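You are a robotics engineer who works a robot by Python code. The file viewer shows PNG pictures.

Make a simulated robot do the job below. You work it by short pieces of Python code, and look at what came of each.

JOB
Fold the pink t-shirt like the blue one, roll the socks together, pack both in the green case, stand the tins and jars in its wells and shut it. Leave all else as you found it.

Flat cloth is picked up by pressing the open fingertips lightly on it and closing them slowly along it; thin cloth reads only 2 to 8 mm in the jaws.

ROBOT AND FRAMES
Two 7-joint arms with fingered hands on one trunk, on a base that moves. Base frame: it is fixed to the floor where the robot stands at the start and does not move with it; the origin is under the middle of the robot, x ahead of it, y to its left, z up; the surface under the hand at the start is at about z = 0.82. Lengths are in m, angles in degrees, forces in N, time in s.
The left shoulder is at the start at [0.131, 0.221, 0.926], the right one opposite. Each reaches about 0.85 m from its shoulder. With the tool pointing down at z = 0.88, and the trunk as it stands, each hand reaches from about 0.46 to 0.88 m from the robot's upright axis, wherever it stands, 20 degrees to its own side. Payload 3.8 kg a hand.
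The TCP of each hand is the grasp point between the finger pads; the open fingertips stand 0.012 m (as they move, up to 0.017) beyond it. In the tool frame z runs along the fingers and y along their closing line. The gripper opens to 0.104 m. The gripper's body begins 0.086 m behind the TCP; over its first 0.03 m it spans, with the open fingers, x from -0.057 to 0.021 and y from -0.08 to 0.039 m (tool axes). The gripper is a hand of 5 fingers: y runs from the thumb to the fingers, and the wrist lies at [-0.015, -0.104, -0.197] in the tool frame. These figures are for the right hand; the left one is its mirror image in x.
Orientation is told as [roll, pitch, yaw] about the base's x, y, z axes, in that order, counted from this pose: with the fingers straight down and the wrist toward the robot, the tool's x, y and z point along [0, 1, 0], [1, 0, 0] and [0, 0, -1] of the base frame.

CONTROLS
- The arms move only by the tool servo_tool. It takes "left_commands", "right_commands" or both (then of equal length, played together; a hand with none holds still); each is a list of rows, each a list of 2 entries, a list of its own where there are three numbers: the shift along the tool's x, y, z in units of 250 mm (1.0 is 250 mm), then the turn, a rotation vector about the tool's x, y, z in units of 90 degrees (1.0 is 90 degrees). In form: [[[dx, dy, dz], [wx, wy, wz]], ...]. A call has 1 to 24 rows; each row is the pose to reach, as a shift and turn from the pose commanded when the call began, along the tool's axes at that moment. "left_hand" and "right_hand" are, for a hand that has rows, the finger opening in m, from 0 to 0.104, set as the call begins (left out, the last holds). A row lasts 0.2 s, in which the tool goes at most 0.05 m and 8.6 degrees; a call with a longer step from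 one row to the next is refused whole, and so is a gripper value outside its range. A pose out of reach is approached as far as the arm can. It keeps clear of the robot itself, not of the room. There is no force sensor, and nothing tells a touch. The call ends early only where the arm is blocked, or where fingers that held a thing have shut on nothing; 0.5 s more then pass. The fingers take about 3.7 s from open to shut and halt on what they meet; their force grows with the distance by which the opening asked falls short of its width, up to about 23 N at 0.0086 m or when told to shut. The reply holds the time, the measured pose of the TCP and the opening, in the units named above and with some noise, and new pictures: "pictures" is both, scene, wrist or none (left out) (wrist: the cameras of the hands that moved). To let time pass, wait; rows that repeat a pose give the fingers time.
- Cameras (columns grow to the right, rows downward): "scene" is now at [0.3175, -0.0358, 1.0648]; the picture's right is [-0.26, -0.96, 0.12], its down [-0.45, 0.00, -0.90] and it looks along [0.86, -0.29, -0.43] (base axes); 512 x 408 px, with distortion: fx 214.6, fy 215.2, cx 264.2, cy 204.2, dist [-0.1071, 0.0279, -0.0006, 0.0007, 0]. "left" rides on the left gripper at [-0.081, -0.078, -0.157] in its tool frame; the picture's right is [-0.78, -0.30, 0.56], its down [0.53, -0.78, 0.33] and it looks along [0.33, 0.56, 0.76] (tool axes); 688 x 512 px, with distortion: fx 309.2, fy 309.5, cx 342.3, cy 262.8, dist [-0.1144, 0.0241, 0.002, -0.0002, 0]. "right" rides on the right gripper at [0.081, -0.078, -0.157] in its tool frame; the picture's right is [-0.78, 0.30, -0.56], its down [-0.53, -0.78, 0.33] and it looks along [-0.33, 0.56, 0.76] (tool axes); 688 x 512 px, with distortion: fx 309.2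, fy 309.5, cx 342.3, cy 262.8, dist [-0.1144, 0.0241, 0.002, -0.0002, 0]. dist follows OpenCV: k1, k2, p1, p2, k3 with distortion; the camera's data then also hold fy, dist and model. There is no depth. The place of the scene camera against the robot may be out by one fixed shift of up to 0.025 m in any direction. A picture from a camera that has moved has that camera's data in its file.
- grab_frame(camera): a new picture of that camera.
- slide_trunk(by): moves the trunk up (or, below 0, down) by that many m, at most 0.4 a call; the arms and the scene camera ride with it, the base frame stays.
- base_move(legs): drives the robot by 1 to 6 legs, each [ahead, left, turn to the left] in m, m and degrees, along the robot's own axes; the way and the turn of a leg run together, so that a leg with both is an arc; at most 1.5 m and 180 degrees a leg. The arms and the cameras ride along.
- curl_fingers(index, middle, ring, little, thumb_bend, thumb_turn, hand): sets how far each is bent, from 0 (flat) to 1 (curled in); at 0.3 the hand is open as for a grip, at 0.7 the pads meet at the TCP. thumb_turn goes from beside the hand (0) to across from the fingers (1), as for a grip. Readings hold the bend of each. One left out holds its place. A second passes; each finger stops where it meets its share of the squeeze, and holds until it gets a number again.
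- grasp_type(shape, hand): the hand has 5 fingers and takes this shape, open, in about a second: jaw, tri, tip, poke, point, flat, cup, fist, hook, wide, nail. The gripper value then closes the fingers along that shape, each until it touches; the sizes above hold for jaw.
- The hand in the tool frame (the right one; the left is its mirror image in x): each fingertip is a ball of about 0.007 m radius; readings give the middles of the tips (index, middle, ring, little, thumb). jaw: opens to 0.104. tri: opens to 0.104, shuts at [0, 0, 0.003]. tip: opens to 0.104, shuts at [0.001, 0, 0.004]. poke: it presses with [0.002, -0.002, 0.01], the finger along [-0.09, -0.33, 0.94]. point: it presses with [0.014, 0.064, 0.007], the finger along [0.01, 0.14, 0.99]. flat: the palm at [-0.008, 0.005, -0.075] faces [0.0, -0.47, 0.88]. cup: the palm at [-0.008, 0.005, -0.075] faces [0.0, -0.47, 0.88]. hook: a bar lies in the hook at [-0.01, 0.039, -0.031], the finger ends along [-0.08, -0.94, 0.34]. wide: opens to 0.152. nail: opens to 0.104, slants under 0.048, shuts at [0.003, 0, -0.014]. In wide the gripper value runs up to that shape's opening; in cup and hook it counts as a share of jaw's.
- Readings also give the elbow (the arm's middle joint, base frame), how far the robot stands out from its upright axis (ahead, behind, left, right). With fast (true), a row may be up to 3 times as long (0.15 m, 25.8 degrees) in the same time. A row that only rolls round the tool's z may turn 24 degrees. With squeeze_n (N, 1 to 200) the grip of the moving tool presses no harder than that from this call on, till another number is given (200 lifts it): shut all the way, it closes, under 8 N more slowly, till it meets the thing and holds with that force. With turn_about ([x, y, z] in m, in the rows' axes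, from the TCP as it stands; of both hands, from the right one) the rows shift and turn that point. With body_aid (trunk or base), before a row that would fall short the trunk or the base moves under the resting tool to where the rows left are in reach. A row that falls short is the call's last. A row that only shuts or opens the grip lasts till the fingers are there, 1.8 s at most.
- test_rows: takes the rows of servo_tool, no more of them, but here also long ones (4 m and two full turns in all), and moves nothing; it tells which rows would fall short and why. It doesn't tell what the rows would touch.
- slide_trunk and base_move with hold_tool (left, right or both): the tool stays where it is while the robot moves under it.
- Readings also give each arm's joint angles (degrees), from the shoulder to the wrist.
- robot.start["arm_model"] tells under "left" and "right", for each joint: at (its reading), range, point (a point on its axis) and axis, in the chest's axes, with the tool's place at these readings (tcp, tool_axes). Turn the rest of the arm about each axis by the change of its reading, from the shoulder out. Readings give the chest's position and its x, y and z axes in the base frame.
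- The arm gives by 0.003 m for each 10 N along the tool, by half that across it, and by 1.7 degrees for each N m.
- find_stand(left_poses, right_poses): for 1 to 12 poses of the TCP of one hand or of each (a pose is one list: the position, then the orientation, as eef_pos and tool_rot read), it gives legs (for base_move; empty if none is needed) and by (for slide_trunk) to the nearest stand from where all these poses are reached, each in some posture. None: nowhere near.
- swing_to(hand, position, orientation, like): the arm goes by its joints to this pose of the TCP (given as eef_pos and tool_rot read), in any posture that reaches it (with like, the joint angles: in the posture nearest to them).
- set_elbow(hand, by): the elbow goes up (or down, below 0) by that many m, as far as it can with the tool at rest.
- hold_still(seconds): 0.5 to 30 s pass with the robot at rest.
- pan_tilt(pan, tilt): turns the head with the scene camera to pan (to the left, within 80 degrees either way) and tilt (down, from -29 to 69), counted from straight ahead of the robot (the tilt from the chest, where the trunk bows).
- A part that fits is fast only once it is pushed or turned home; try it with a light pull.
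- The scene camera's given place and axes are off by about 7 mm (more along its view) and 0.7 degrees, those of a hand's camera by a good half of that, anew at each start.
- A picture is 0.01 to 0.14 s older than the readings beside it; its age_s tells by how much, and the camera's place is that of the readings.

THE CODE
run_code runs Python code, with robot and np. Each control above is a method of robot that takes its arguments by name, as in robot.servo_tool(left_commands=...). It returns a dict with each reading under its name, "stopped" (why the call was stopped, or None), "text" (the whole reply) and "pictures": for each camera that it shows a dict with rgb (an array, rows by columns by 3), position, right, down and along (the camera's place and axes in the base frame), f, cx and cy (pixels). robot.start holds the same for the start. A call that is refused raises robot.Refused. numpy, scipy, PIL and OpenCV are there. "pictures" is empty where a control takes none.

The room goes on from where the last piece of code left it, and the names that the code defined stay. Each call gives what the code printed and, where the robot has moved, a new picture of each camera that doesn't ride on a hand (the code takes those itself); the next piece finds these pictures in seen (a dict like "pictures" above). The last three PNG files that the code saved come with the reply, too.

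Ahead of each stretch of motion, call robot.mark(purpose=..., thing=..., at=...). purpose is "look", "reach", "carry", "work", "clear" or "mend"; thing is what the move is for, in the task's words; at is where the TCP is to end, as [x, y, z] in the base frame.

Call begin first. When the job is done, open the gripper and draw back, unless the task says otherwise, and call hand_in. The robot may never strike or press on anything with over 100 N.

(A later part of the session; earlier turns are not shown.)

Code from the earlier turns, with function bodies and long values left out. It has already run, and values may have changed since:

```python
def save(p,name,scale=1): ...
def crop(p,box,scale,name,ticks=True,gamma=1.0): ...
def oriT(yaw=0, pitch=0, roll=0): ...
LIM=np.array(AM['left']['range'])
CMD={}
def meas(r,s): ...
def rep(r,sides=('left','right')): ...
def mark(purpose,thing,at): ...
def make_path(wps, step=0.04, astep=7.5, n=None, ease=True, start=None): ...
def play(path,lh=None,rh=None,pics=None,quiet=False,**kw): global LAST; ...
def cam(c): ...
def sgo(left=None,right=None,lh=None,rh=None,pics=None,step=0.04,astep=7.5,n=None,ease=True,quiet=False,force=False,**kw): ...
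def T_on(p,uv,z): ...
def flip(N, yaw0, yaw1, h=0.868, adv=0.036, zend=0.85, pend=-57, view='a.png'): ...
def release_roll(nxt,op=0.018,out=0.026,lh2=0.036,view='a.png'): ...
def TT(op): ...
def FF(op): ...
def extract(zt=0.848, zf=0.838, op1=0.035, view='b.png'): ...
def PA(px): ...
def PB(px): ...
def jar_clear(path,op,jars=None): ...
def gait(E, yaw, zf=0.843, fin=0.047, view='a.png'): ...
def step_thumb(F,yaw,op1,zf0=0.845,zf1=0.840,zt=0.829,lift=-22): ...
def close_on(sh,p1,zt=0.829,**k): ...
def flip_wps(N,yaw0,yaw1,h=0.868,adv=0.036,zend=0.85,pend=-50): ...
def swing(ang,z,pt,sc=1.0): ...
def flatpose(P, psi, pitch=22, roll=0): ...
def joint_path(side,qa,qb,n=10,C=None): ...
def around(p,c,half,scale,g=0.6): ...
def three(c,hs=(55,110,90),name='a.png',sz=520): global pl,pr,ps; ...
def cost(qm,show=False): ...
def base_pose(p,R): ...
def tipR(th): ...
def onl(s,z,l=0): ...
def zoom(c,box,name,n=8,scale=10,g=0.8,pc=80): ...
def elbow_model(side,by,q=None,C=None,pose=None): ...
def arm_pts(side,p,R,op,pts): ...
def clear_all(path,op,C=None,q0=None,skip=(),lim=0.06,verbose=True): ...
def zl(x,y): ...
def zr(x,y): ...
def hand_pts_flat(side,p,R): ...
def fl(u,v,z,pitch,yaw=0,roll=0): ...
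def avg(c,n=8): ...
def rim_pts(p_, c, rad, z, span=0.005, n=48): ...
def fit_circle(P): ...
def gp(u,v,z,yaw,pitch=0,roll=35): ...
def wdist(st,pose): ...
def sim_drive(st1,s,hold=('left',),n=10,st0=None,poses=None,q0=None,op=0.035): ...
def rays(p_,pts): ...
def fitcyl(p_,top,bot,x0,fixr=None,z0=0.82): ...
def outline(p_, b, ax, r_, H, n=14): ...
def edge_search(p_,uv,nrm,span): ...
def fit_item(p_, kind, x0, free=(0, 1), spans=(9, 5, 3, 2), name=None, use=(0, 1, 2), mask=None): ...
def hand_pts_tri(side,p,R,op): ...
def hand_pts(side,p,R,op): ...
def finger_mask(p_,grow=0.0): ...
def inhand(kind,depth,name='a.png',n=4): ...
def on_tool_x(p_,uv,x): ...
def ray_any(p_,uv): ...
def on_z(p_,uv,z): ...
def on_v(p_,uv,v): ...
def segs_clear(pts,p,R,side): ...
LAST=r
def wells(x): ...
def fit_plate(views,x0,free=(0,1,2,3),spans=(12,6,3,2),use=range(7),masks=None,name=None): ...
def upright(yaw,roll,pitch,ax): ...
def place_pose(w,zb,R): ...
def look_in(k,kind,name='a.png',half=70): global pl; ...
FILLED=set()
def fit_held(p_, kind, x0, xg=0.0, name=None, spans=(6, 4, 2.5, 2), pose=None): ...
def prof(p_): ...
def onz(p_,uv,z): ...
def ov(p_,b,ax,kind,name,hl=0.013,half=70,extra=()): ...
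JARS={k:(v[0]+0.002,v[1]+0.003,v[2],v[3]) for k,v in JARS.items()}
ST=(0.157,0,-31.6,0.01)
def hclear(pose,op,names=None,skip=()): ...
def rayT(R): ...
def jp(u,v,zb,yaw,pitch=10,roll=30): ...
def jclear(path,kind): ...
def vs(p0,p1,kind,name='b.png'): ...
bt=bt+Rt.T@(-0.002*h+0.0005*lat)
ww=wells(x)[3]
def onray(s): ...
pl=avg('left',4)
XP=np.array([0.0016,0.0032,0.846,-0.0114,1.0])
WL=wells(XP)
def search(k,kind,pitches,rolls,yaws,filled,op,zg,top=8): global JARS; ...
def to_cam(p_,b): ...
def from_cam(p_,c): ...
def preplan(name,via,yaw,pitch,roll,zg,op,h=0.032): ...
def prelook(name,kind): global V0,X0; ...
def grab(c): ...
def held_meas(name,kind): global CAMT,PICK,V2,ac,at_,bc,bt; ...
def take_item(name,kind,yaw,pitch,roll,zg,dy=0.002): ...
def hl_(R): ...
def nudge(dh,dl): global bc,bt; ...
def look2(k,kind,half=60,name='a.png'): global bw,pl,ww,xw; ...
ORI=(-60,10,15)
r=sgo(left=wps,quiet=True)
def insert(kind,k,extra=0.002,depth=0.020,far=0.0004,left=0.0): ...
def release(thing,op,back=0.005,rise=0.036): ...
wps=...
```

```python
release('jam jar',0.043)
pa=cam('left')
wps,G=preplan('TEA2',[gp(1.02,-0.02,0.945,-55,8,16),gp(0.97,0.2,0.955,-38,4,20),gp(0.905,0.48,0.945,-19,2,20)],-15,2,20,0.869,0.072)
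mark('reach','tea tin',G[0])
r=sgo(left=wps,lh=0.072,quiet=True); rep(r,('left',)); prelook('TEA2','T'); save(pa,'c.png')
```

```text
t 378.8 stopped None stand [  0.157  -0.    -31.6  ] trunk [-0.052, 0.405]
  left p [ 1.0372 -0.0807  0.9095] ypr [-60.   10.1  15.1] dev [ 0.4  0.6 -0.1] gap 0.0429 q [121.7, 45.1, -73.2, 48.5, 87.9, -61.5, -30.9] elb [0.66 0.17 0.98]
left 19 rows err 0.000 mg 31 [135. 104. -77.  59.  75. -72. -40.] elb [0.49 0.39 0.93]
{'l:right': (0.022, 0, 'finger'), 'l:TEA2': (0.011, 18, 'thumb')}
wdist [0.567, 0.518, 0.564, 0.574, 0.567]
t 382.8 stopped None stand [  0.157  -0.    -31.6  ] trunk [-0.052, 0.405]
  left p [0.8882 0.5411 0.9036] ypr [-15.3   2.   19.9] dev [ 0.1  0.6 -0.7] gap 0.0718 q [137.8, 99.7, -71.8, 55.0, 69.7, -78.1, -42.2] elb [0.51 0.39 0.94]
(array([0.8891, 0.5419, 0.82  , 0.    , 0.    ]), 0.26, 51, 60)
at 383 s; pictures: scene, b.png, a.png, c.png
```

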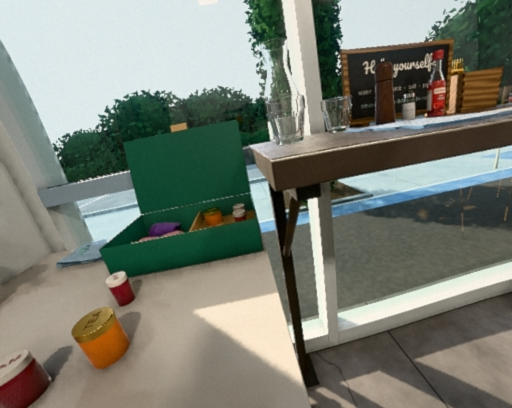

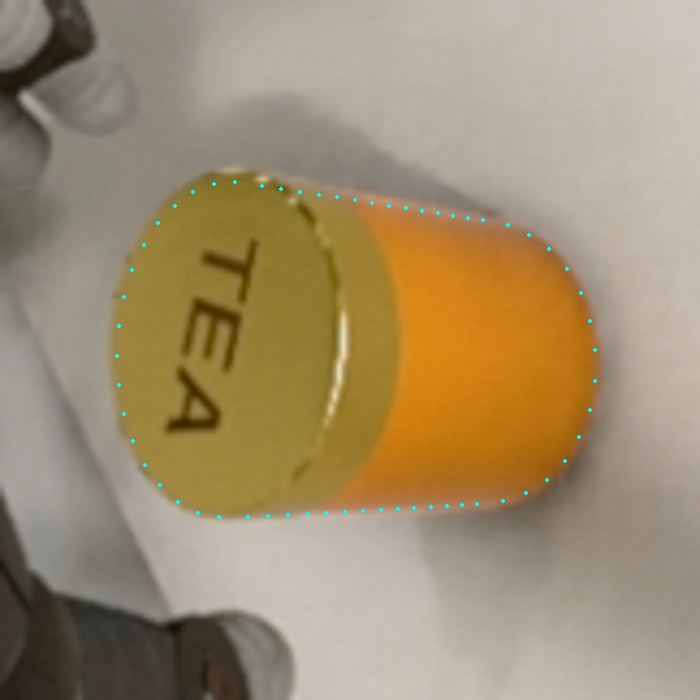

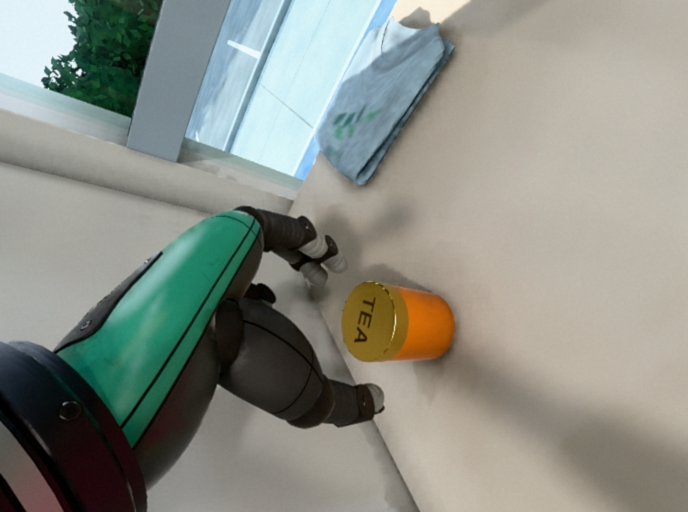

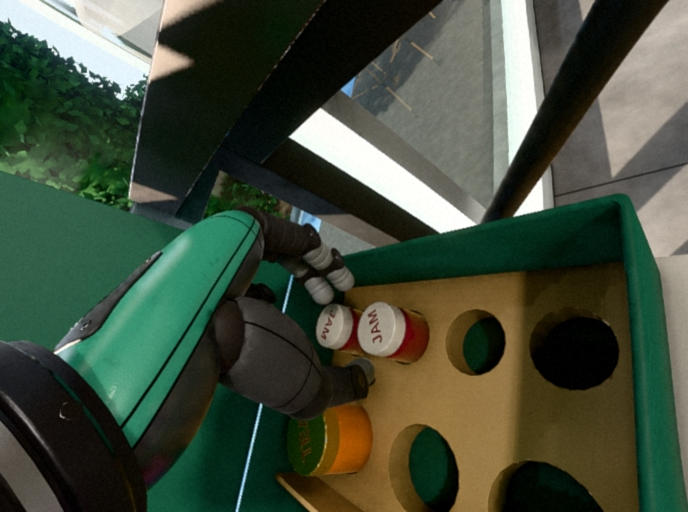

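```python
x3=fit_item(V0,'T',X0,free=(0,1,2),mask=finger_mask(V0,2),spans=(4,3,2)); print(x3)
X0=X0+np.array([0.0,-0.0005,0])
take_item('TEA2','T',-15,2,20,0.870,dy=0.003)
```

```text
(array([0.8877, 0.5401, 0.8231, 0.    , 0.    ]), 0.28, 57, 60)
t 385.9 stopped None stand [  0.157  -0.    -31.6  ] trunk [-0.052, 0.405]
  left p [0.8913 0.5396 0.8729] ypr [-14.9   2.   19.9] dev [-0.3  0.1 -0.5] gap 0.0433 q [135.8, 103.0, -77.4, 58.3, 74.2, -72.7, -39.9] elb [0.49 0.39 0.93]
(array([0.8883, 0.5412, 0.82  , 0.    , 0.    ]), 0.31, 37, 48) 
 (array([0.8868, 0.5407, 0.82  , 0.0863, 0.0349]), 0.26, 38, 47) [4.9 2. ] 
 (array([0.8867, 0.5395, 0.8232, 0.    , 0.    ]), 0.28, 45, 46)
bt [-0.0172 -0.0051  0.0499] camt [-0.0816 -0.0763 -0.1567] [[-0.0093, 0.0282, 0.0043], [0.0087, 0.0269, 0.0037], [0.0252, -0.0077, -0.0606], [0.036, -0.0068, -0.0659], [-0.0005, -0.0303, 0.0029]]
at 386 s; pictures: scene, b.png
```

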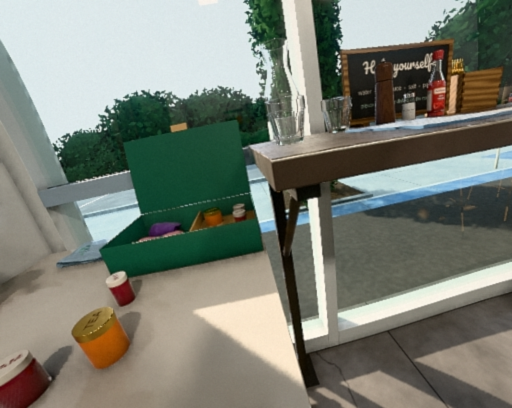

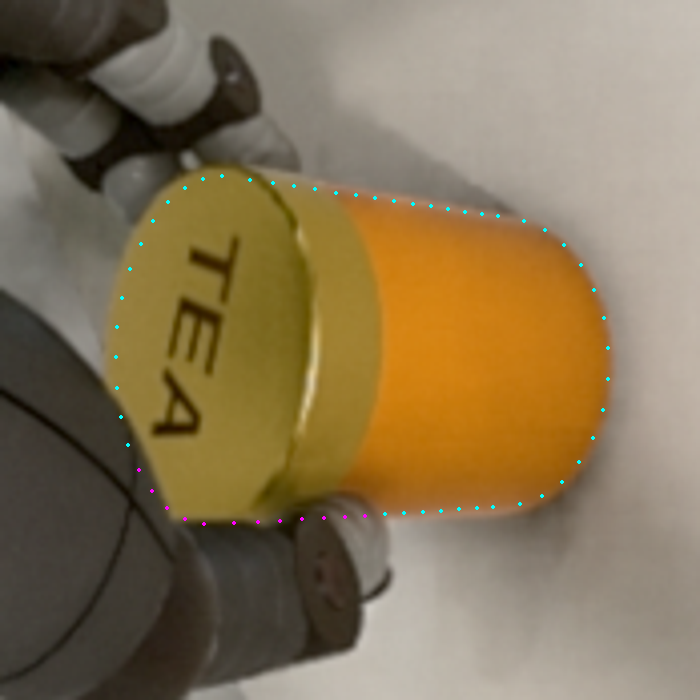

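```python
def set_held(b):
    global bt,bc,PICK
    pt,Rt=meas(LAST,'left'); b=np.array(b,float); bt=Rt.T@(b-pt); bc=to_cam(V2,b); PICK=b; print('bt',bt)
set_held((0.8869,0.5398,0.8226))
ORI=(-43,2,20); d,h,lat=hl_(oriT(*ORI)); print(d)
A=np.r_[WL[1],XP[2]]+0.002*h-d*(0.008/-d[2])
wps=[jp(PICK[0],PICK[1],0.855,-15,2,20),jp(0.915,0.44,0.895,-20,2,20),jp(0.965,0.27,0.925,-30,2,20),jp(0.995,0.08,0.915,-40,2,20),jp(1.0,0.005,0.885,*ORI),jp(*A,*ORI)]
path=make_path({'left':wps+[jp(*WL[1],0.826,*ORI)]}); o,_=clear_all(path,0.045,skip=('table',),lim=0.03); jclear(path,'T'); print([round(float(wdist(ST,w_)),3) for w_ in wps])
```

```text
bt [-0.0179 -0.006   0.0468]
[ 0.6414  0.1903 -0.7432]
left 18 rows err 0.000 mg 31 [121.  57. -78.  68.  70. -67.  -6.] elb [0.65 0.22 0.97]
{'l:W0': (0.008, 17, 'finger'), 'l:W4': (0.022, 17, 'finger'), 'l:div': (0.007, 17, 'thumb')}
item {'left': (0.022, 9), 'div': (0.007, 15), 'W0': (0.02, 17)}
[0.576, 0.552, 0.541, 0.544, 0.546, 0.545]
at 386 s; pictures: none, as the robot has not moved
```

```python
mark('carry','tea tin',jp(*WL[1],0.826,*ORI)[0])
r=sgo(left=wps,quiet=True); rep(r,('left',)); look2(1,'T',half=72)
```

```text
t 389.7 stopped None stand [  0.157  -0.    -31.6  ] trunk [-0.052, 0.405]
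  left p [ 1.0126 -0.0028  0.9043] ypr [-43.    2.1  19.9] dev [ 0.2  0.6 -0. ] gap 0.0433 q [124.0, 55.9, -77.9, 67.1, 70.6, -70.6, -6.9] elb [0.65 0.22 0.98]
plate [  1.6   1.9 846.8] deg -0.81 scale 1.0000 med 0.25 80 80
bottom - well (mm) [-5.3 -0.1  7. ] on ray at plate: far 1.2 left 1.4 dev [ 0.2  0.6 -0. ]
at 390 s; pictures: scene, a.png
```

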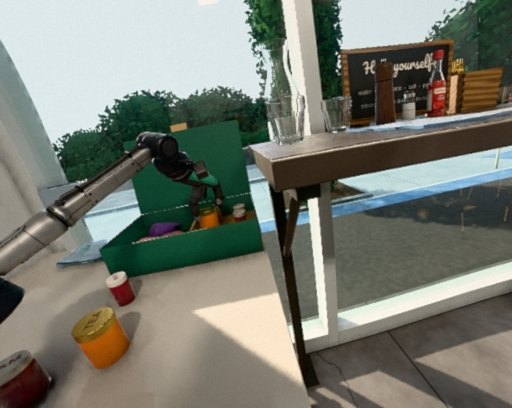

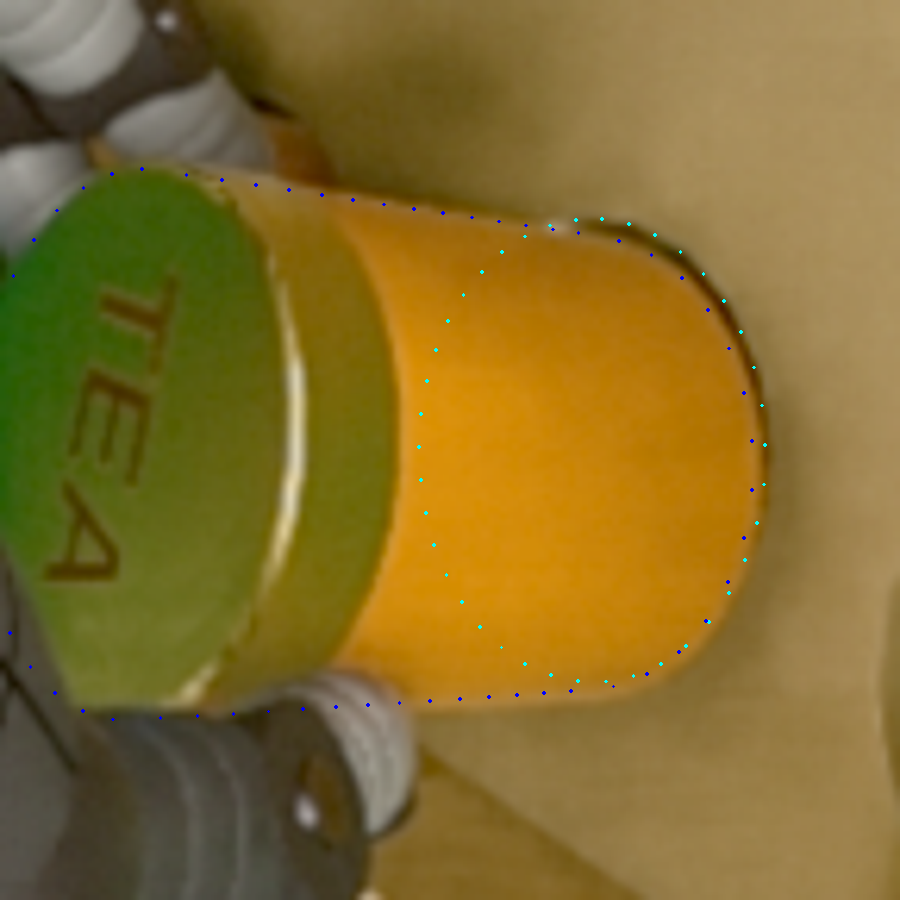

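```python
vs(V2,pl,'T')
m=finger_mask(pl,2)
x3=fit_item(pl,'T',bw,free=(0,1,2),mask=m,spans=(4,3,2),use=(0,2)); print(x3,((x3[0][:3]-bw)*1000).round(1))
x3=fit_item(pl,'T',bw,free=(0,1,2,3,4),mask=m,spans=(4,3,2),name='c.png'); print(x3,((x3[0][:3]-bw)*1000).round(1),np.degrees(x3[0][3:]))
x3=fit_item(V2,'T',PICK,free=(0,1,2,3,4),mask=m,spans=(4,3,2)); print(x3,((x3[0][:3]-PICK)*1000).round(1),np.degrees(x3[0][3:]))
print(LAST['left_fingertips'])
```

```text
(array([ 1.0086, -0.0013,  0.8527,  0.    ,  0.    ]), 0.17, 30, 35) [ 0.1 -0.4 -1.1]
(array([ 1.0076, -0.0017,  0.8552, -0.0395,  0.0037]), 0.3, 41, 47) [-0.8 -0.8  1.4] [-2.2604  0.2131]
(array([0.8856, 0.5392, 0.823 , 0.064 , 0.0328]), 0.19, 45, 47) [-1.3 -0.6  0.4] [3.6664 1.8811]
[[-0.0093, 0.0282, 0.0043], [0.0087, 0.0269, 0.0037], [0.0251, -0.0051, -0.0648], [0.0364, -0.0051, -0.0701], [-0.0005, -0.0303, 0.0029]]
at 390 s; pictures: b.png, c.png
```

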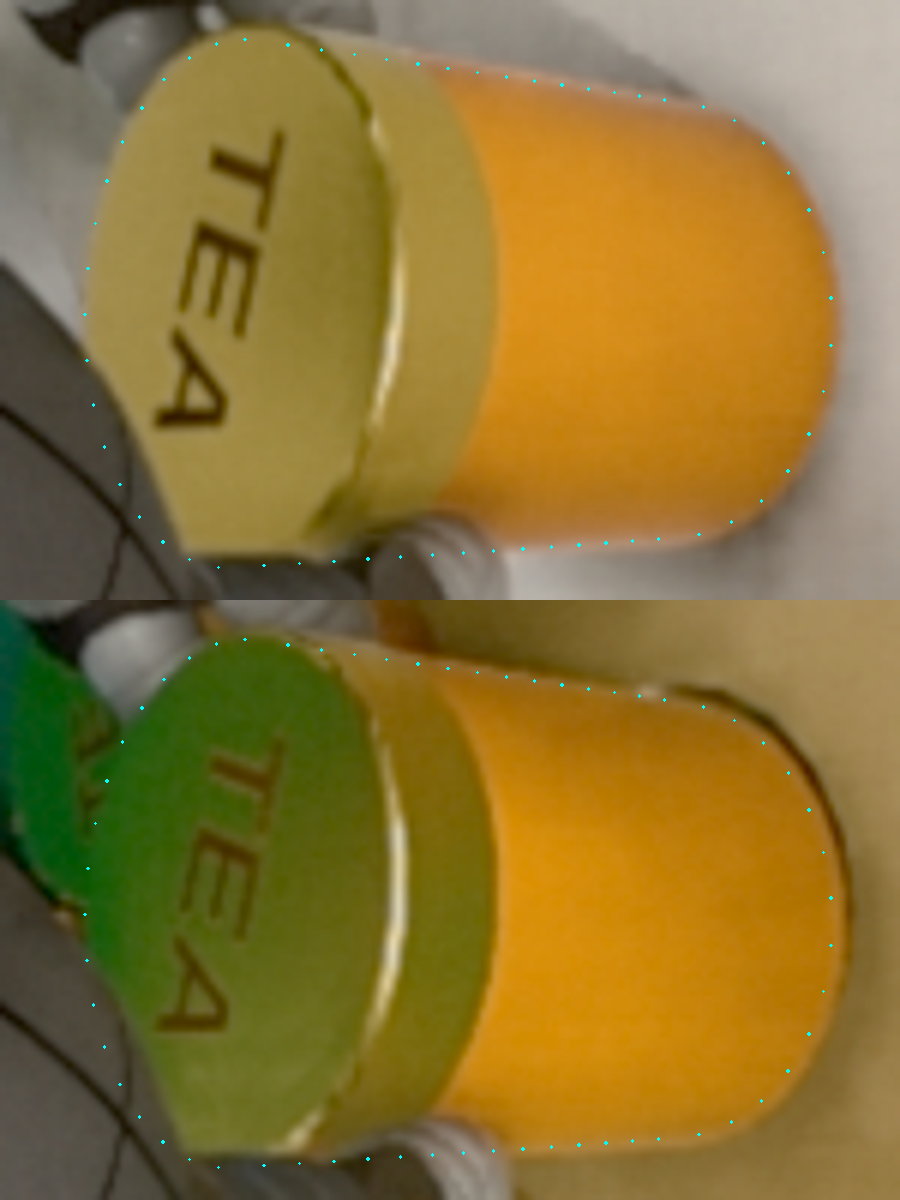

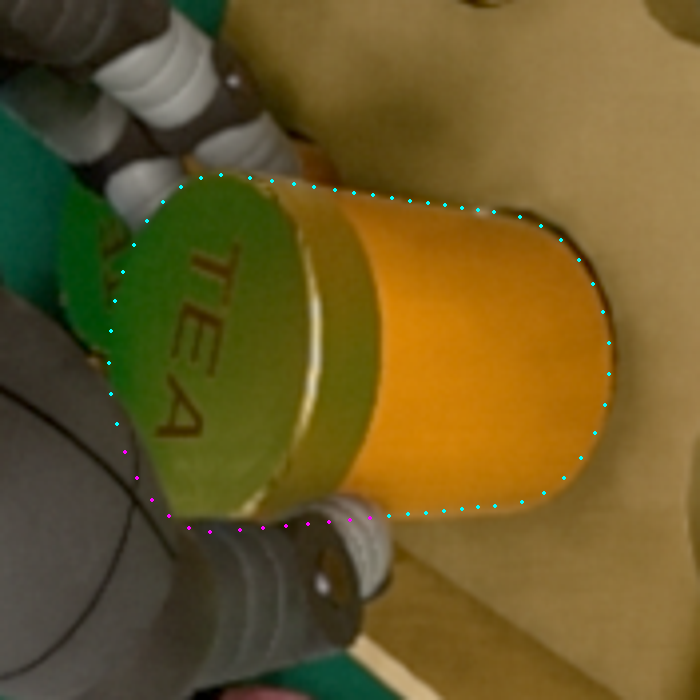

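```python
ok=insert('T',1,extra=0.0025,far=0.0010,left=-0.0003); look2(1,'T',half=72)
```

```text
t 390.5 stopped None stand [  0.157  -0.    -31.6  ] trunk [-0.052, 0.405]
  left p [ 1.0201 -0.0019  0.8908] ypr [-43.1   2.1  19.9] dev [ 0.2  0.8 -0.2] gap 0.0433 q [122.5, 55.6, -77.9, 65.9, 70.6, -68.7, -7.7] elb [0.65 0.22 0.97]
left 2 rows err 0.000 mg 47 [121.  56. -78.  67.  70. -67.  -6.] elb [0.65 0.22 0.97]
{'l:W0': (0.006, 0, 'finger'), 'l:div': (0.009, 1, 'thumb')}
t 391.2 stopped None stand [  0.157  -0.    -31.6  ] trunk [-0.052, 0.405]
  left p [ 1.0196 -0.0024  0.8771] ypr [-43.1   2.1  19.9] dev [ 0.3  0.5 -0.2] gap 0.0433 q [120.9, 56.5, -78.0, 67.3, 70.1, -67.4, -6.7] elb [0.65 0.22 0.97]
plate [  0.9   1.4 846.1] deg -1.04 scale 1.0000 med 0.24 75 78
bottom - well (mm) [  2.2   1.  -19.3] on ray at plate: far -14.9 left 0.3 dev [ 0.3  0.5 -0.2]
at 391 s; pictures: scene, a.png
```

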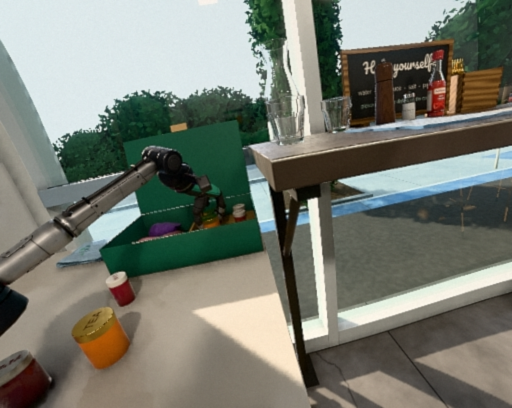

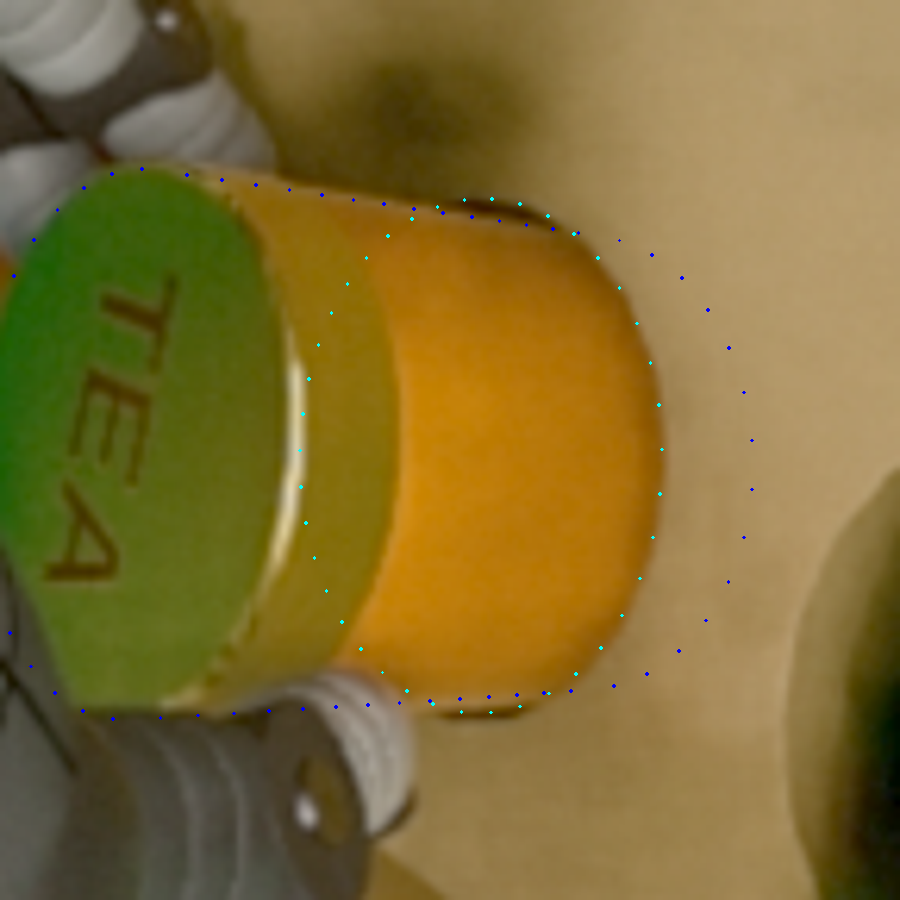

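```python
FILLED.add(1); JARS['W1']=(*ww,0.0255,0.887); print(LIM)
for yaw in (-65,-50,-35):
    wps,G=preplan('JAM2',[gp(1.0,0.0,0.935,-45,4,18),gp(0.9,0.1,0.955,(yaw-45)/2,8,10),gp(0.835,0.155,0.925,yaw,10,6)],yaw,10,6,0.865,0.056)
```

```text
[[ -66.  170.]
 [ -23.  147.]
 [-147.  147.]
 [   2.  144.]
 [-164.  164.]
 [-115.  115.]
 [-172.  172.]]
left 11 rows err 0.000 mg 37 [120. 108. -77. 104. 117. -68. -40.] elb [0.47 0.4  0.94]
{'l:W0': (0.011, 0, 'finger'), 'l:W4': (0.027, 0, 'finger'), 'l:W1': (0.002, 0, 'thumb'), 'l:div': (0.013, 0, 'thumb'), 'l:JAM2': (0.009, 9, 'thumb')}
wdist [0.541, 0.479, 0.453, 0.436, 0.427]
left 11 rows err 0.000 mg 31 [122. 112. -78. 112. 104. -63. -20.] elb [0.45 0.41 0.93]
{'l:W0': (0.011, 0, 'finger'), 'l:W4': (0.027, 0, 'finger'), 'l:W1': (0.002, 0, 'thumb'), 'l:div': (0.013, 0, 'thumb'), 'l:JAM2': (0.009, 9, 'thumb')}
wdist [0.541, 0.467, 0.421, 0.402, 0.393]
left 11 rows err 0.000 mg 24 [124. 113. -78. 119.  89. -63.   3.] elb [0.45 0.41 0.93]
{'l:W0': (0.012, 0, 'finger'), 'l:W4': (0.027, 0, 'finger'), 'l:W1': (0.002, 0, 'thumb'), 'l:div': (0.013, 0, 'thumb'), 'l:JAM2': (0.009, 9, 'thumb')}
wdist [0.541, 0.456, 0.393, 0.373, 0.363]
at 391 s; pictures: none, as the robot has not moved
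```

```python
release('tea tin',0.056,back=0.002)
pa=cam('left')
wps,G=preplan('JAM2',[gp(0.99,0.02,0.94,-46,4,17),gp(0.9,0.1,0.95,-52,8,10),gp(0.835,0.155,0.925,-57,10,6)],-58,10,6,0.865,0.056)
mark('reach','jam jar',G[0])
r=sgo(left=wps,quiet=True); rep(r,('left',)); prelook('JAM2','J'); save(pa,'c.png')
```

```text
t 393.7 stopped None stand [  0.157  -0.    -31.6  ] trunk [-0.052, 0.405]
  left p [ 1.0179 -0.0012  0.9133] ypr [-43.1   2.1  19.9] dev [0.1 0.3 0.1] gap 0.0555 q [124.0, 54.4, -76.1, 64.2, 70.3, -71.5, -9.0] elb [0.65 0.21 0.98]
left 10 rows err 0.000 mg 36 [120. 110. -77. 108. 112. -65. -31.] elb [0.46 0.41 0.94]
{'l:W1': (0.029, 0, 'finger'), 'l:JAM2': (0.009, 8, 'thumb')}
wdist [0.534, 0.472, 0.435, 0.42, 0.41]
t 396.2 stopped None stand [  0.157  -0.    -31.6  ] trunk [-0.052, 0.405]
  left p [0.821  0.1657 0.9007] ypr [-58.1  10.2   5.9] dev [-0.4  0.4  0.3] gap 0.0555 q [126.0, 107.5, -75.8, 105.4, 110.5, -70.9, -28.9] elb [0.47 0.4  0.94]
(array([0.8187, 0.17  , 0.82  , 0.    , 0.    ]), 0.46, 51, 55)
at 396 s; pictures: scene, b.png, a.png, c.png
```

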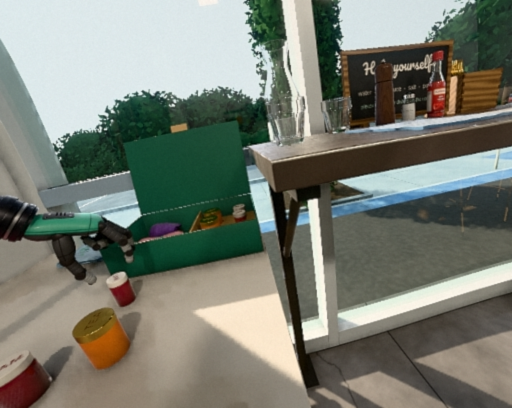

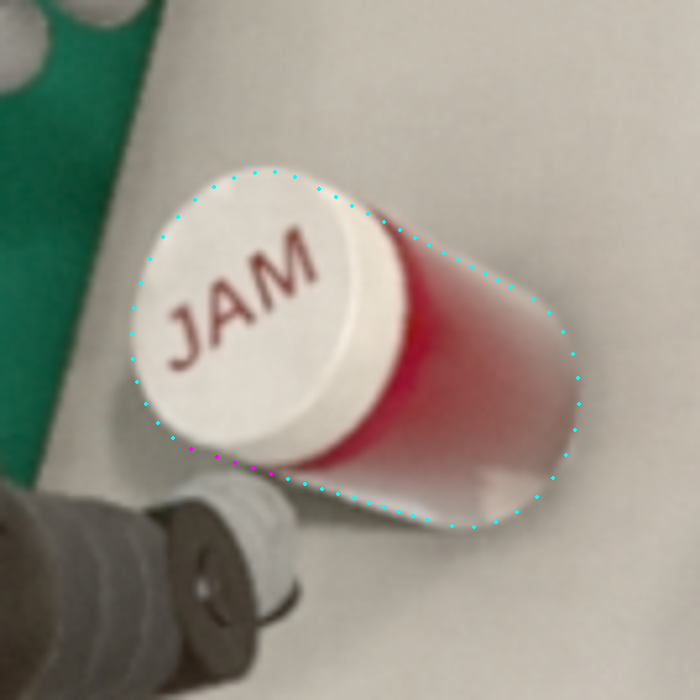

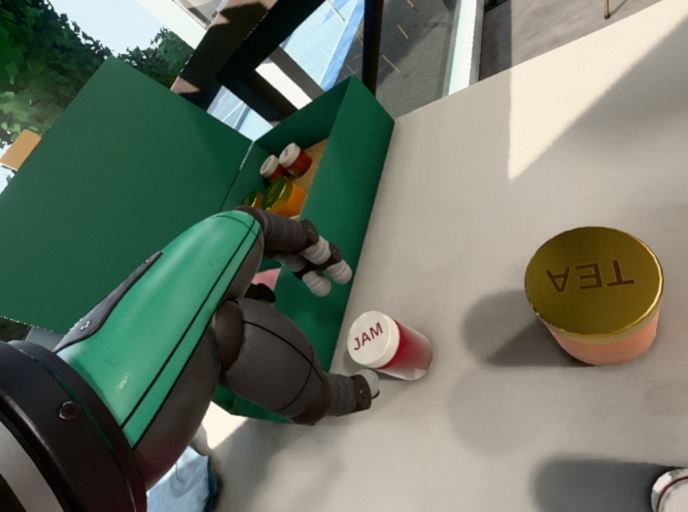

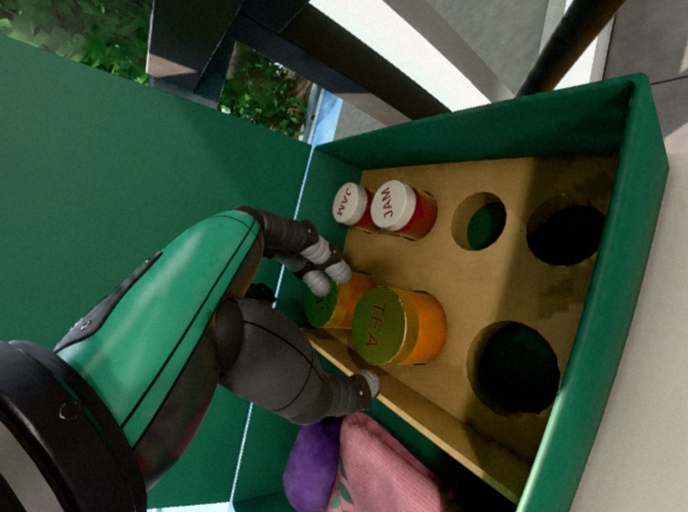

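```python
print(fit_item(V0,'J',X0,free=(0,1,2),mask=finger_mask(V0,2),spans=(3,2)))
xt=fit_item(V0,'T',(0.697,0.137,0.82),spans=(14,7,4,2),name='c.png'); print(xt)
def take_item(name,kind,yaw,pitch,roll,zg,dy=0.002):
    G=gp(X0[0],X0[1],zg,yaw,pitch,roll); G=(G[0]+dy*G[1][:,1],G[1]); p,R=CMD['left']; up=np.array([0,0,1.]); hh=p[2]-G[0][2]
    rows=[(G[0]+0.25*(p-G[0]-hh*up)+0.75*hh*up,G[1]),(G[0]+0.3*hh*up,G[1]),G]
    r=play({'left':rows},quiet=True)
    if r['stopped']: raise RuntimeError(r['stopped'])
    r=play({'left':[CMD['left']]},lh=0.0,quiet=True,squeeze_n=12); rep(r,('left',)); held_meas(name,kind)
take_item('JAM2','J',-58,10,6,0.865)
```

```text
(array([0.8179, 0.1701, 0.8211, 0.    , 0.    ]), 0.5, 50, 54)
(array([0.6968, 0.1394, 0.82  , 0.    , 0.    ]), 0.37, 47, 60)
t 399.7 stopped None stand [  0.157  -0.    -31.6  ] trunk [-0.052, 0.405]
  left p [0.8197 0.1694 0.8687] ypr [-58.2  10.1   5.9] dev [ 0.5  0.7 -0.1] gap 0.0274 q [124.1, 110.4, -79.5, 107.5, 111.1, -66.0, -31.7] elb [0.46 0.41 0.93]
(array([0.8161, 0.1738, 0.82  , 0.    , 0.    ]), 0.4, 40, 45) 
 (array([ 0.8164,  0.1747,  0.82  , -0.0049, -0.0349]), 0.22, 43, 48) [-0.3 -2. ] 
 (array([0.8152, 0.1739, 0.821 , 0.    , 0.    ]), 0.32, 42, 46)
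bt [-0.0055 -0.014   0.0466] camt [-0.0825 -0.0765 -0.1571] [[-0.0092, 0.019, 0.0043], [0.0093, 0.0187, 0.0034], [0.0254, -0.0059, -0.065], [0.037, -0.0058, -0.0697], [0.0006, -0.0246, 0.0035]]
at 400 s; pictures: scene, c.png, b.png
```

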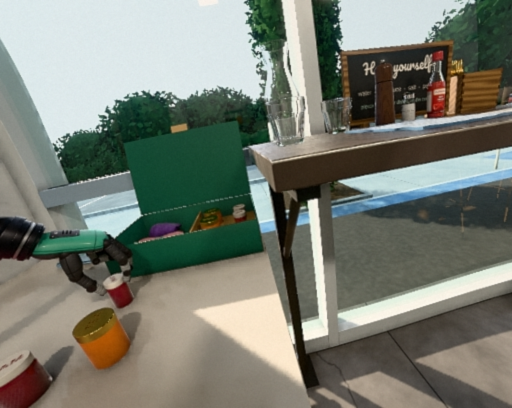

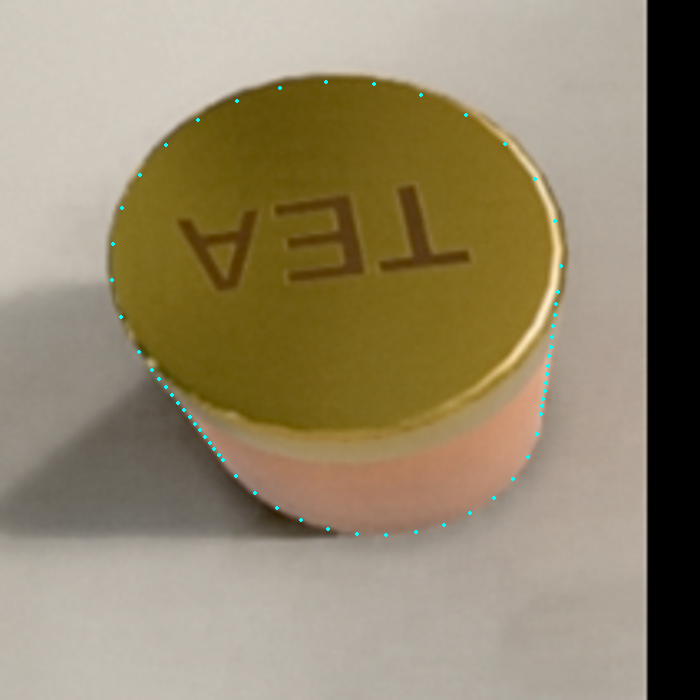

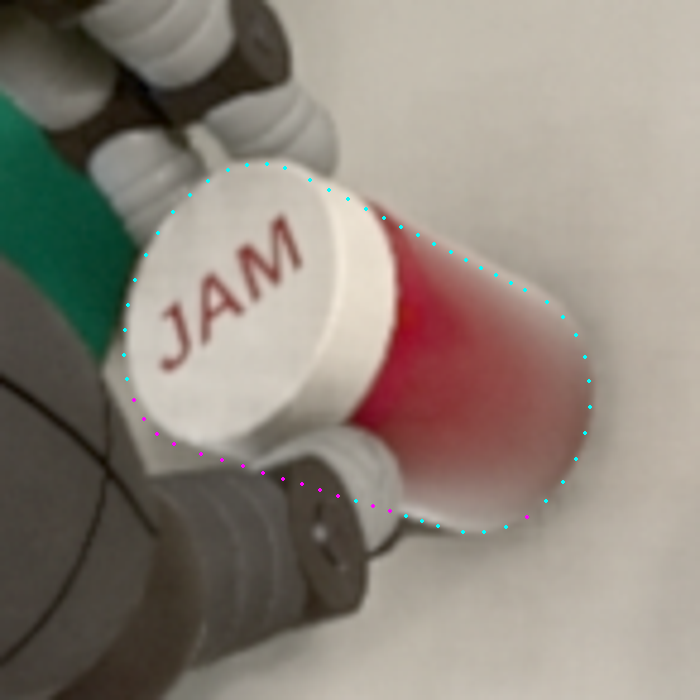

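```python
JARS['TEA1']=(0.6968,0.1394,0.0258,0.885); JARS['JAM1']=(0.661,0.223,0.0188,0.877)
set_held((0.8157,0.174,0.8205))
ORI=(-65,10,6); d,h,lat=hl_(oriT(*ORI)); print(d)
A=np.r_[WL[5],XP[2]]+0.002*h-d*(0.008/-d[2])
wps=[jp(PICK[0],PICK[1]-0.003,0.86,-58,10,6),jp(0.855,0.11,0.915,-59,10,6),jp(0.93,0.0,0.922,-62,10,6),jp(0.968,-0.072,0.895,*ORI),jp(*A,*ORI)]
path=make_path({'left':wps}); o,_=clear_all(path,0.03,skip=('table',),lim=0.03); jclear(path,'J'); print([round(float(wdist(ST,w_)),3) for w_ in wps])
```

```text
bt [-0.0057 -0.0144  0.0461]
[ 0.5692 -0.1979 -0.798 ]
left 12 rows err 0.000 mg 37 [120.  51. -72.  58.  98. -66. -30.] elb [0.66 0.2  0.97]
{'l:right': (0.01, 11, 'finger'), 'l:W4': (0.024, 11, 'finger')}
item {'front': (0.018, 4), 'W4': (0.02, 11), 'right': (0.029, 11)}
[0.421, 0.462, 0.528, 0.565, 0.566]
at 400 s; pictures: none, as the robot has not moved
```

```python
mark('carry','jam jar',jp(*WL[5],0.826,*ORI)[0])
r=sgo(left=wps,quiet=True); rep(r,('left',)); look2(5,'J'); save(pl,'b.png')
```

```text
t 402.7 stopped None stand [  0.157  -0.    -31.6  ] trunk [-0.052, 0.405]
  left p [ 0.9852 -0.0838  0.901 ] ypr [-65.    9.9   6.1] dev [ 1.2  0.7 -1.2] gap 0.0266 q [119.7, 51.5, -72.2, 58.0, 98.1, -66.3, -30.4] elb [0.66 0.2  0.97]
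plate [  2.4   3.5 846. ] deg -0.65 scale 1.0000 med 0.24 29 32
bottom - well (mm) [-3.5  1.8  6.8] on ray at plate: far 1.3 left 0.5 dev [ 1.2  0.7 -1.2]
at 403 s; pictures: scene, a.png, b.png
```

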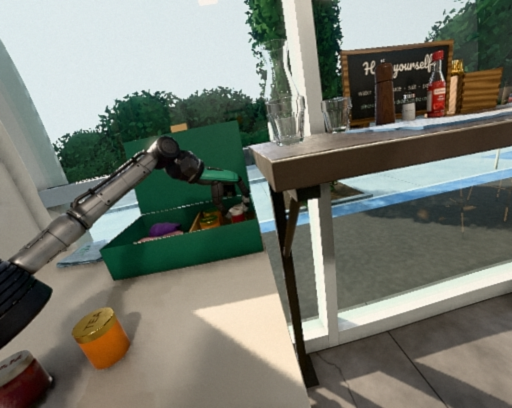

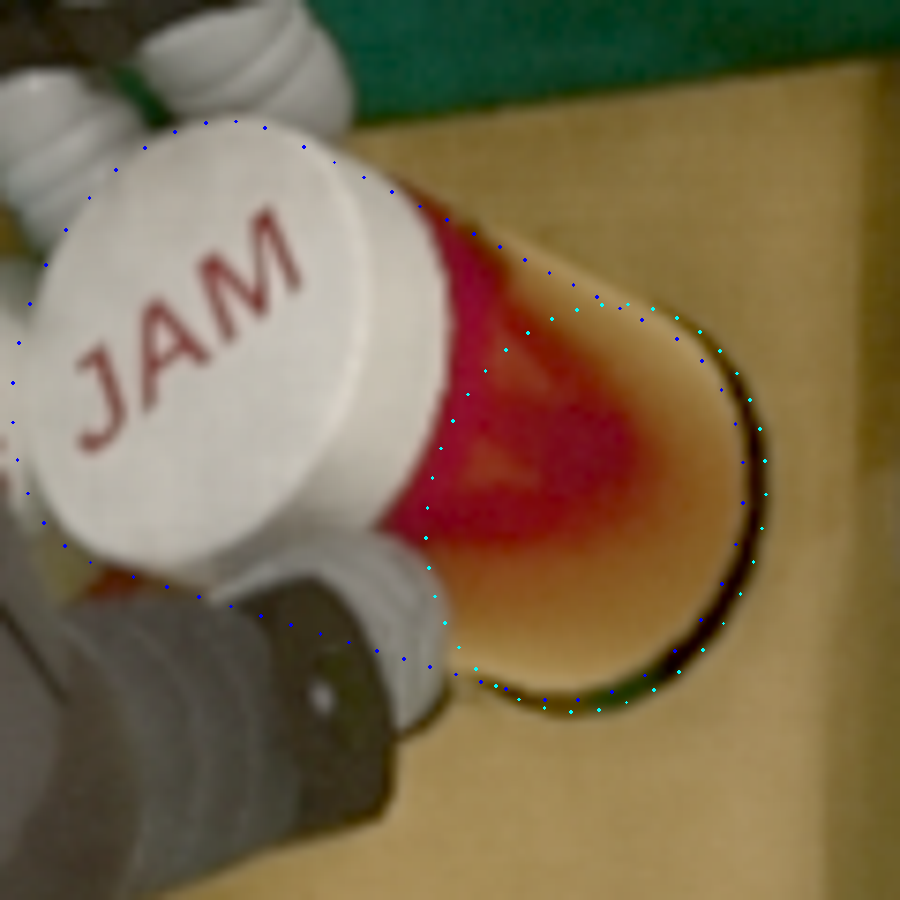

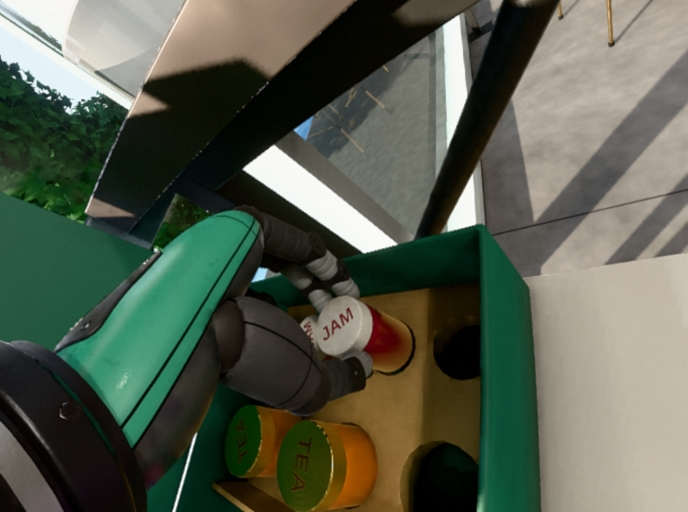

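```python
ok=insert('J',5,extra=0.002,far=0.0006,left=0.0006); look2(5,'J')
```

```text
t 404.5 stopped None stand [  0.157  -0.    -31.6  ] trunk [-0.052, 0.405]
  left p [ 0.9892 -0.0851  0.8887] ypr [-65.1   9.9   6.2] dev [-0.4  0.7  0. ] gap 0.0278 q [118.2, 51.3, -71.9, 57.4, 98.1, -65.1, -31.3] elb [0.66 0.2  0.96]
left 2 rows err 0.000 mg 50 [117.  52. -72.  59.  98. -63. -31.] elb [0.66 0.2  0.96]
{'l:W4': (0.009, 0, 'finger'), 'l:right': (0.004, 0, 'finger')}
t 405.2 stopped None stand [  0.157  -0.    -31.6  ] trunk [-0.052, 0.405]
  left p [ 0.9896 -0.0855  0.8744] ypr [-65.    9.9   6.1] dev [ 0.3  0.2 -0.4] gap 0.0274 q [116.4, 52.0, -71.7, 58.7, 98.0, -63.6, -31.3] elb [0.66 0.2  0.96]
plate [  1.3   3.  846. ] deg -0.65 scale 1.0000 med 0.26 28 28
bottom - well (mm) [  1.9   0.7 -19.8] on ray at plate: far -13.3 left 1.3 dev [ 0.3  0.2 -0.4]
at 405 s; pictures: scene, a.png
```

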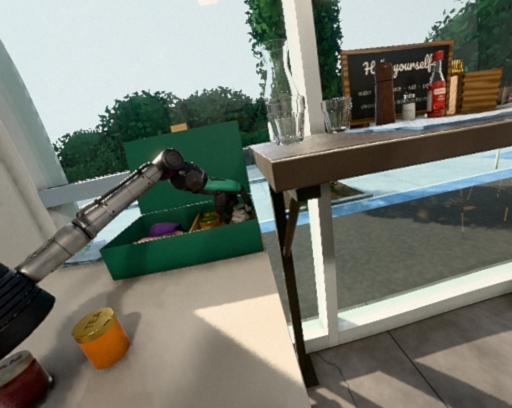

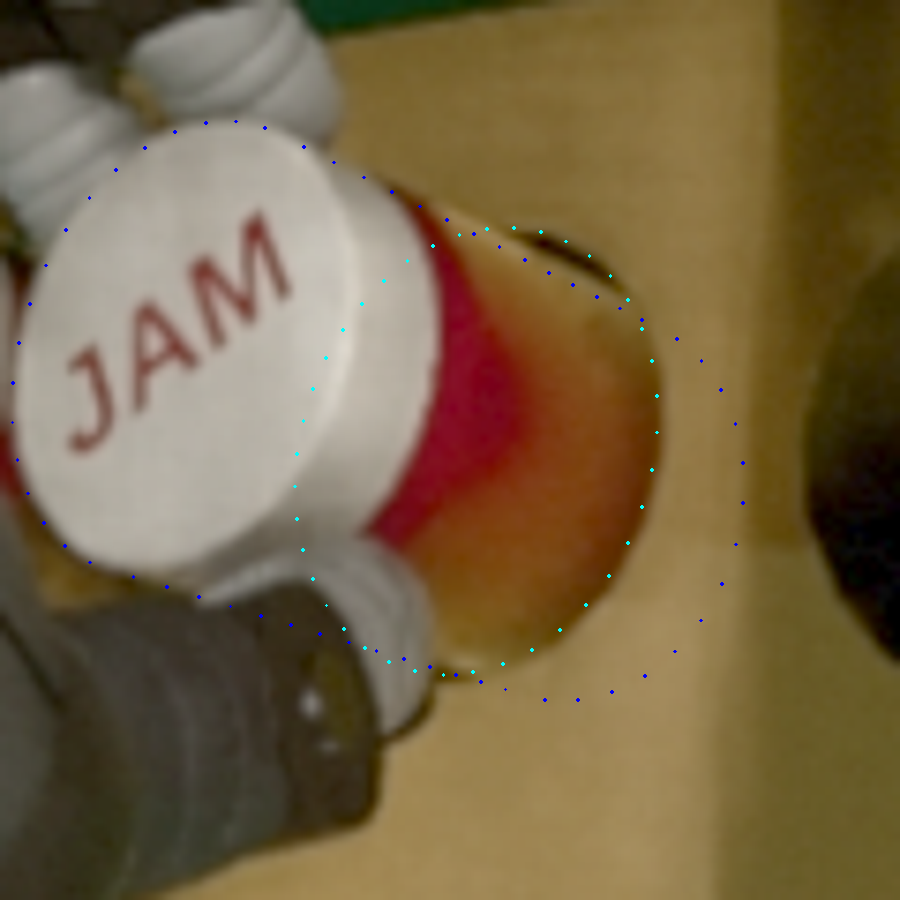

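```python
FILLED.add(5); JARS['W5']=(*ww,0.0188,0.88)
release('jam jar',0.042,back=0.004,rise=0.04)
pb=avg('left',4); save(pb,'a.png'); save(pa,'b.png')
```

```text
t 407.7 stopped None stand [  0.157  -0.    -31.6  ] trunk [-0.052, 0.405]
  left p [ 0.9873 -0.0816  0.9141] ypr [-65.    9.9   6.2] dev [-0.3  0.5  0. ] gap 0.0425 q [120.3, 50.2, -70.1, 55.6, 96.9, -68.4, -31.1] elb [0.66 0.19 0.97]
at 408 s; pictures: scene, a.png, b.png
```

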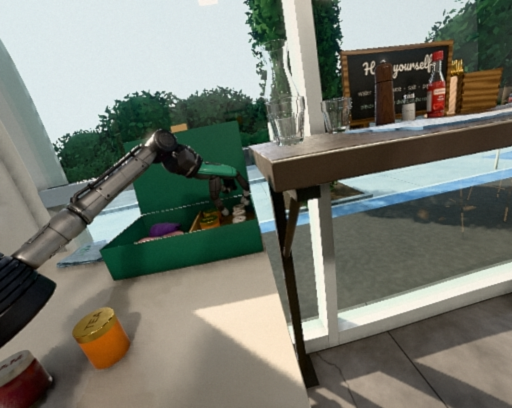

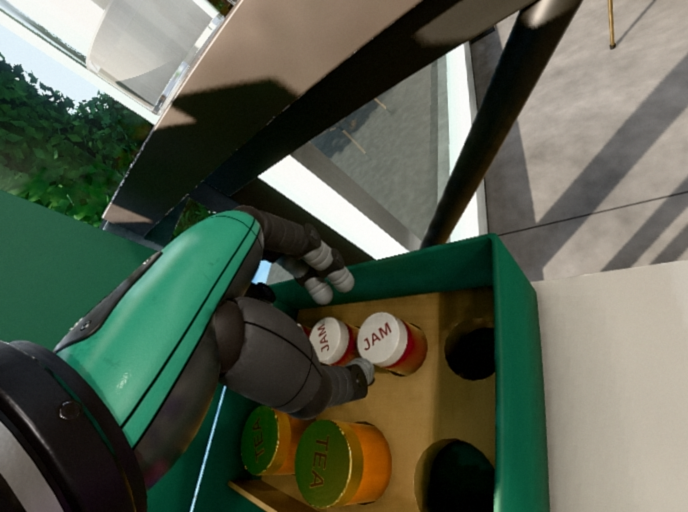

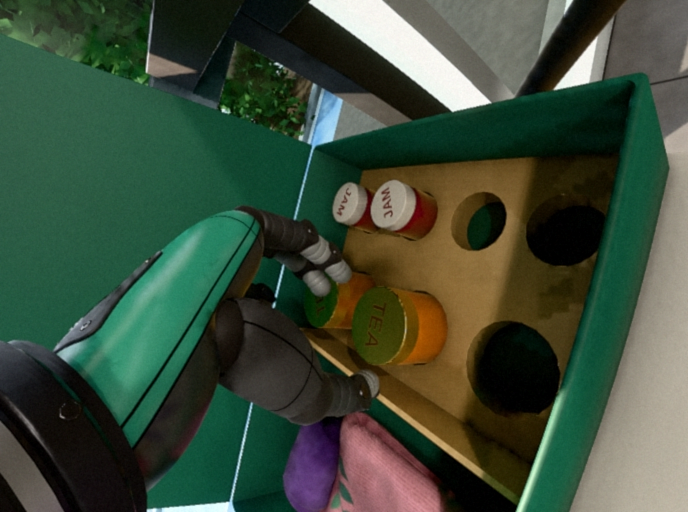

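```python
for z in (0.90,0.903):
    print(z,[T_on(pb,uv,z) for uv in [(495,460),(495,380),(492,250)]],[T_on(pa,uv,z) for uv in [(521,500),(556,405),(597,255),(621,155)]])
crop(pa,(400,300,620,512),4,'a.png',gamma=0.6)
```

```text
0.9 [array([ 0.9024, -0.0195,  0.9   ]), array([ 0.9015, -0.0511,  0.9   ]), array([ 0.899 , -0.1152,  0.9   ])] [array([0.9031, 0.0344, 0.9   ]), array([ 0.9014, -0.005 ,  0.9   ]), array([ 0.9003, -0.0604,  0.9   ]), array([ 0.8986, -0.097 ,  0.9   ])]
0.903 [array([ 0.9014, -0.0197,  0.903 ]), array([ 0.9005, -0.0507,  0.903 ]), array([ 0.8981, -0.1135,  0.903 ])] [array([0.9023, 0.0327, 0.903 ]), array([ 0.9007, -0.0058,  0.903 ]), array([ 0.8995, -0.06  ,  0.903 ]), array([ 0.8979, -0.0957,  0.903 ])]
at 408 s; pictures: a.png
```

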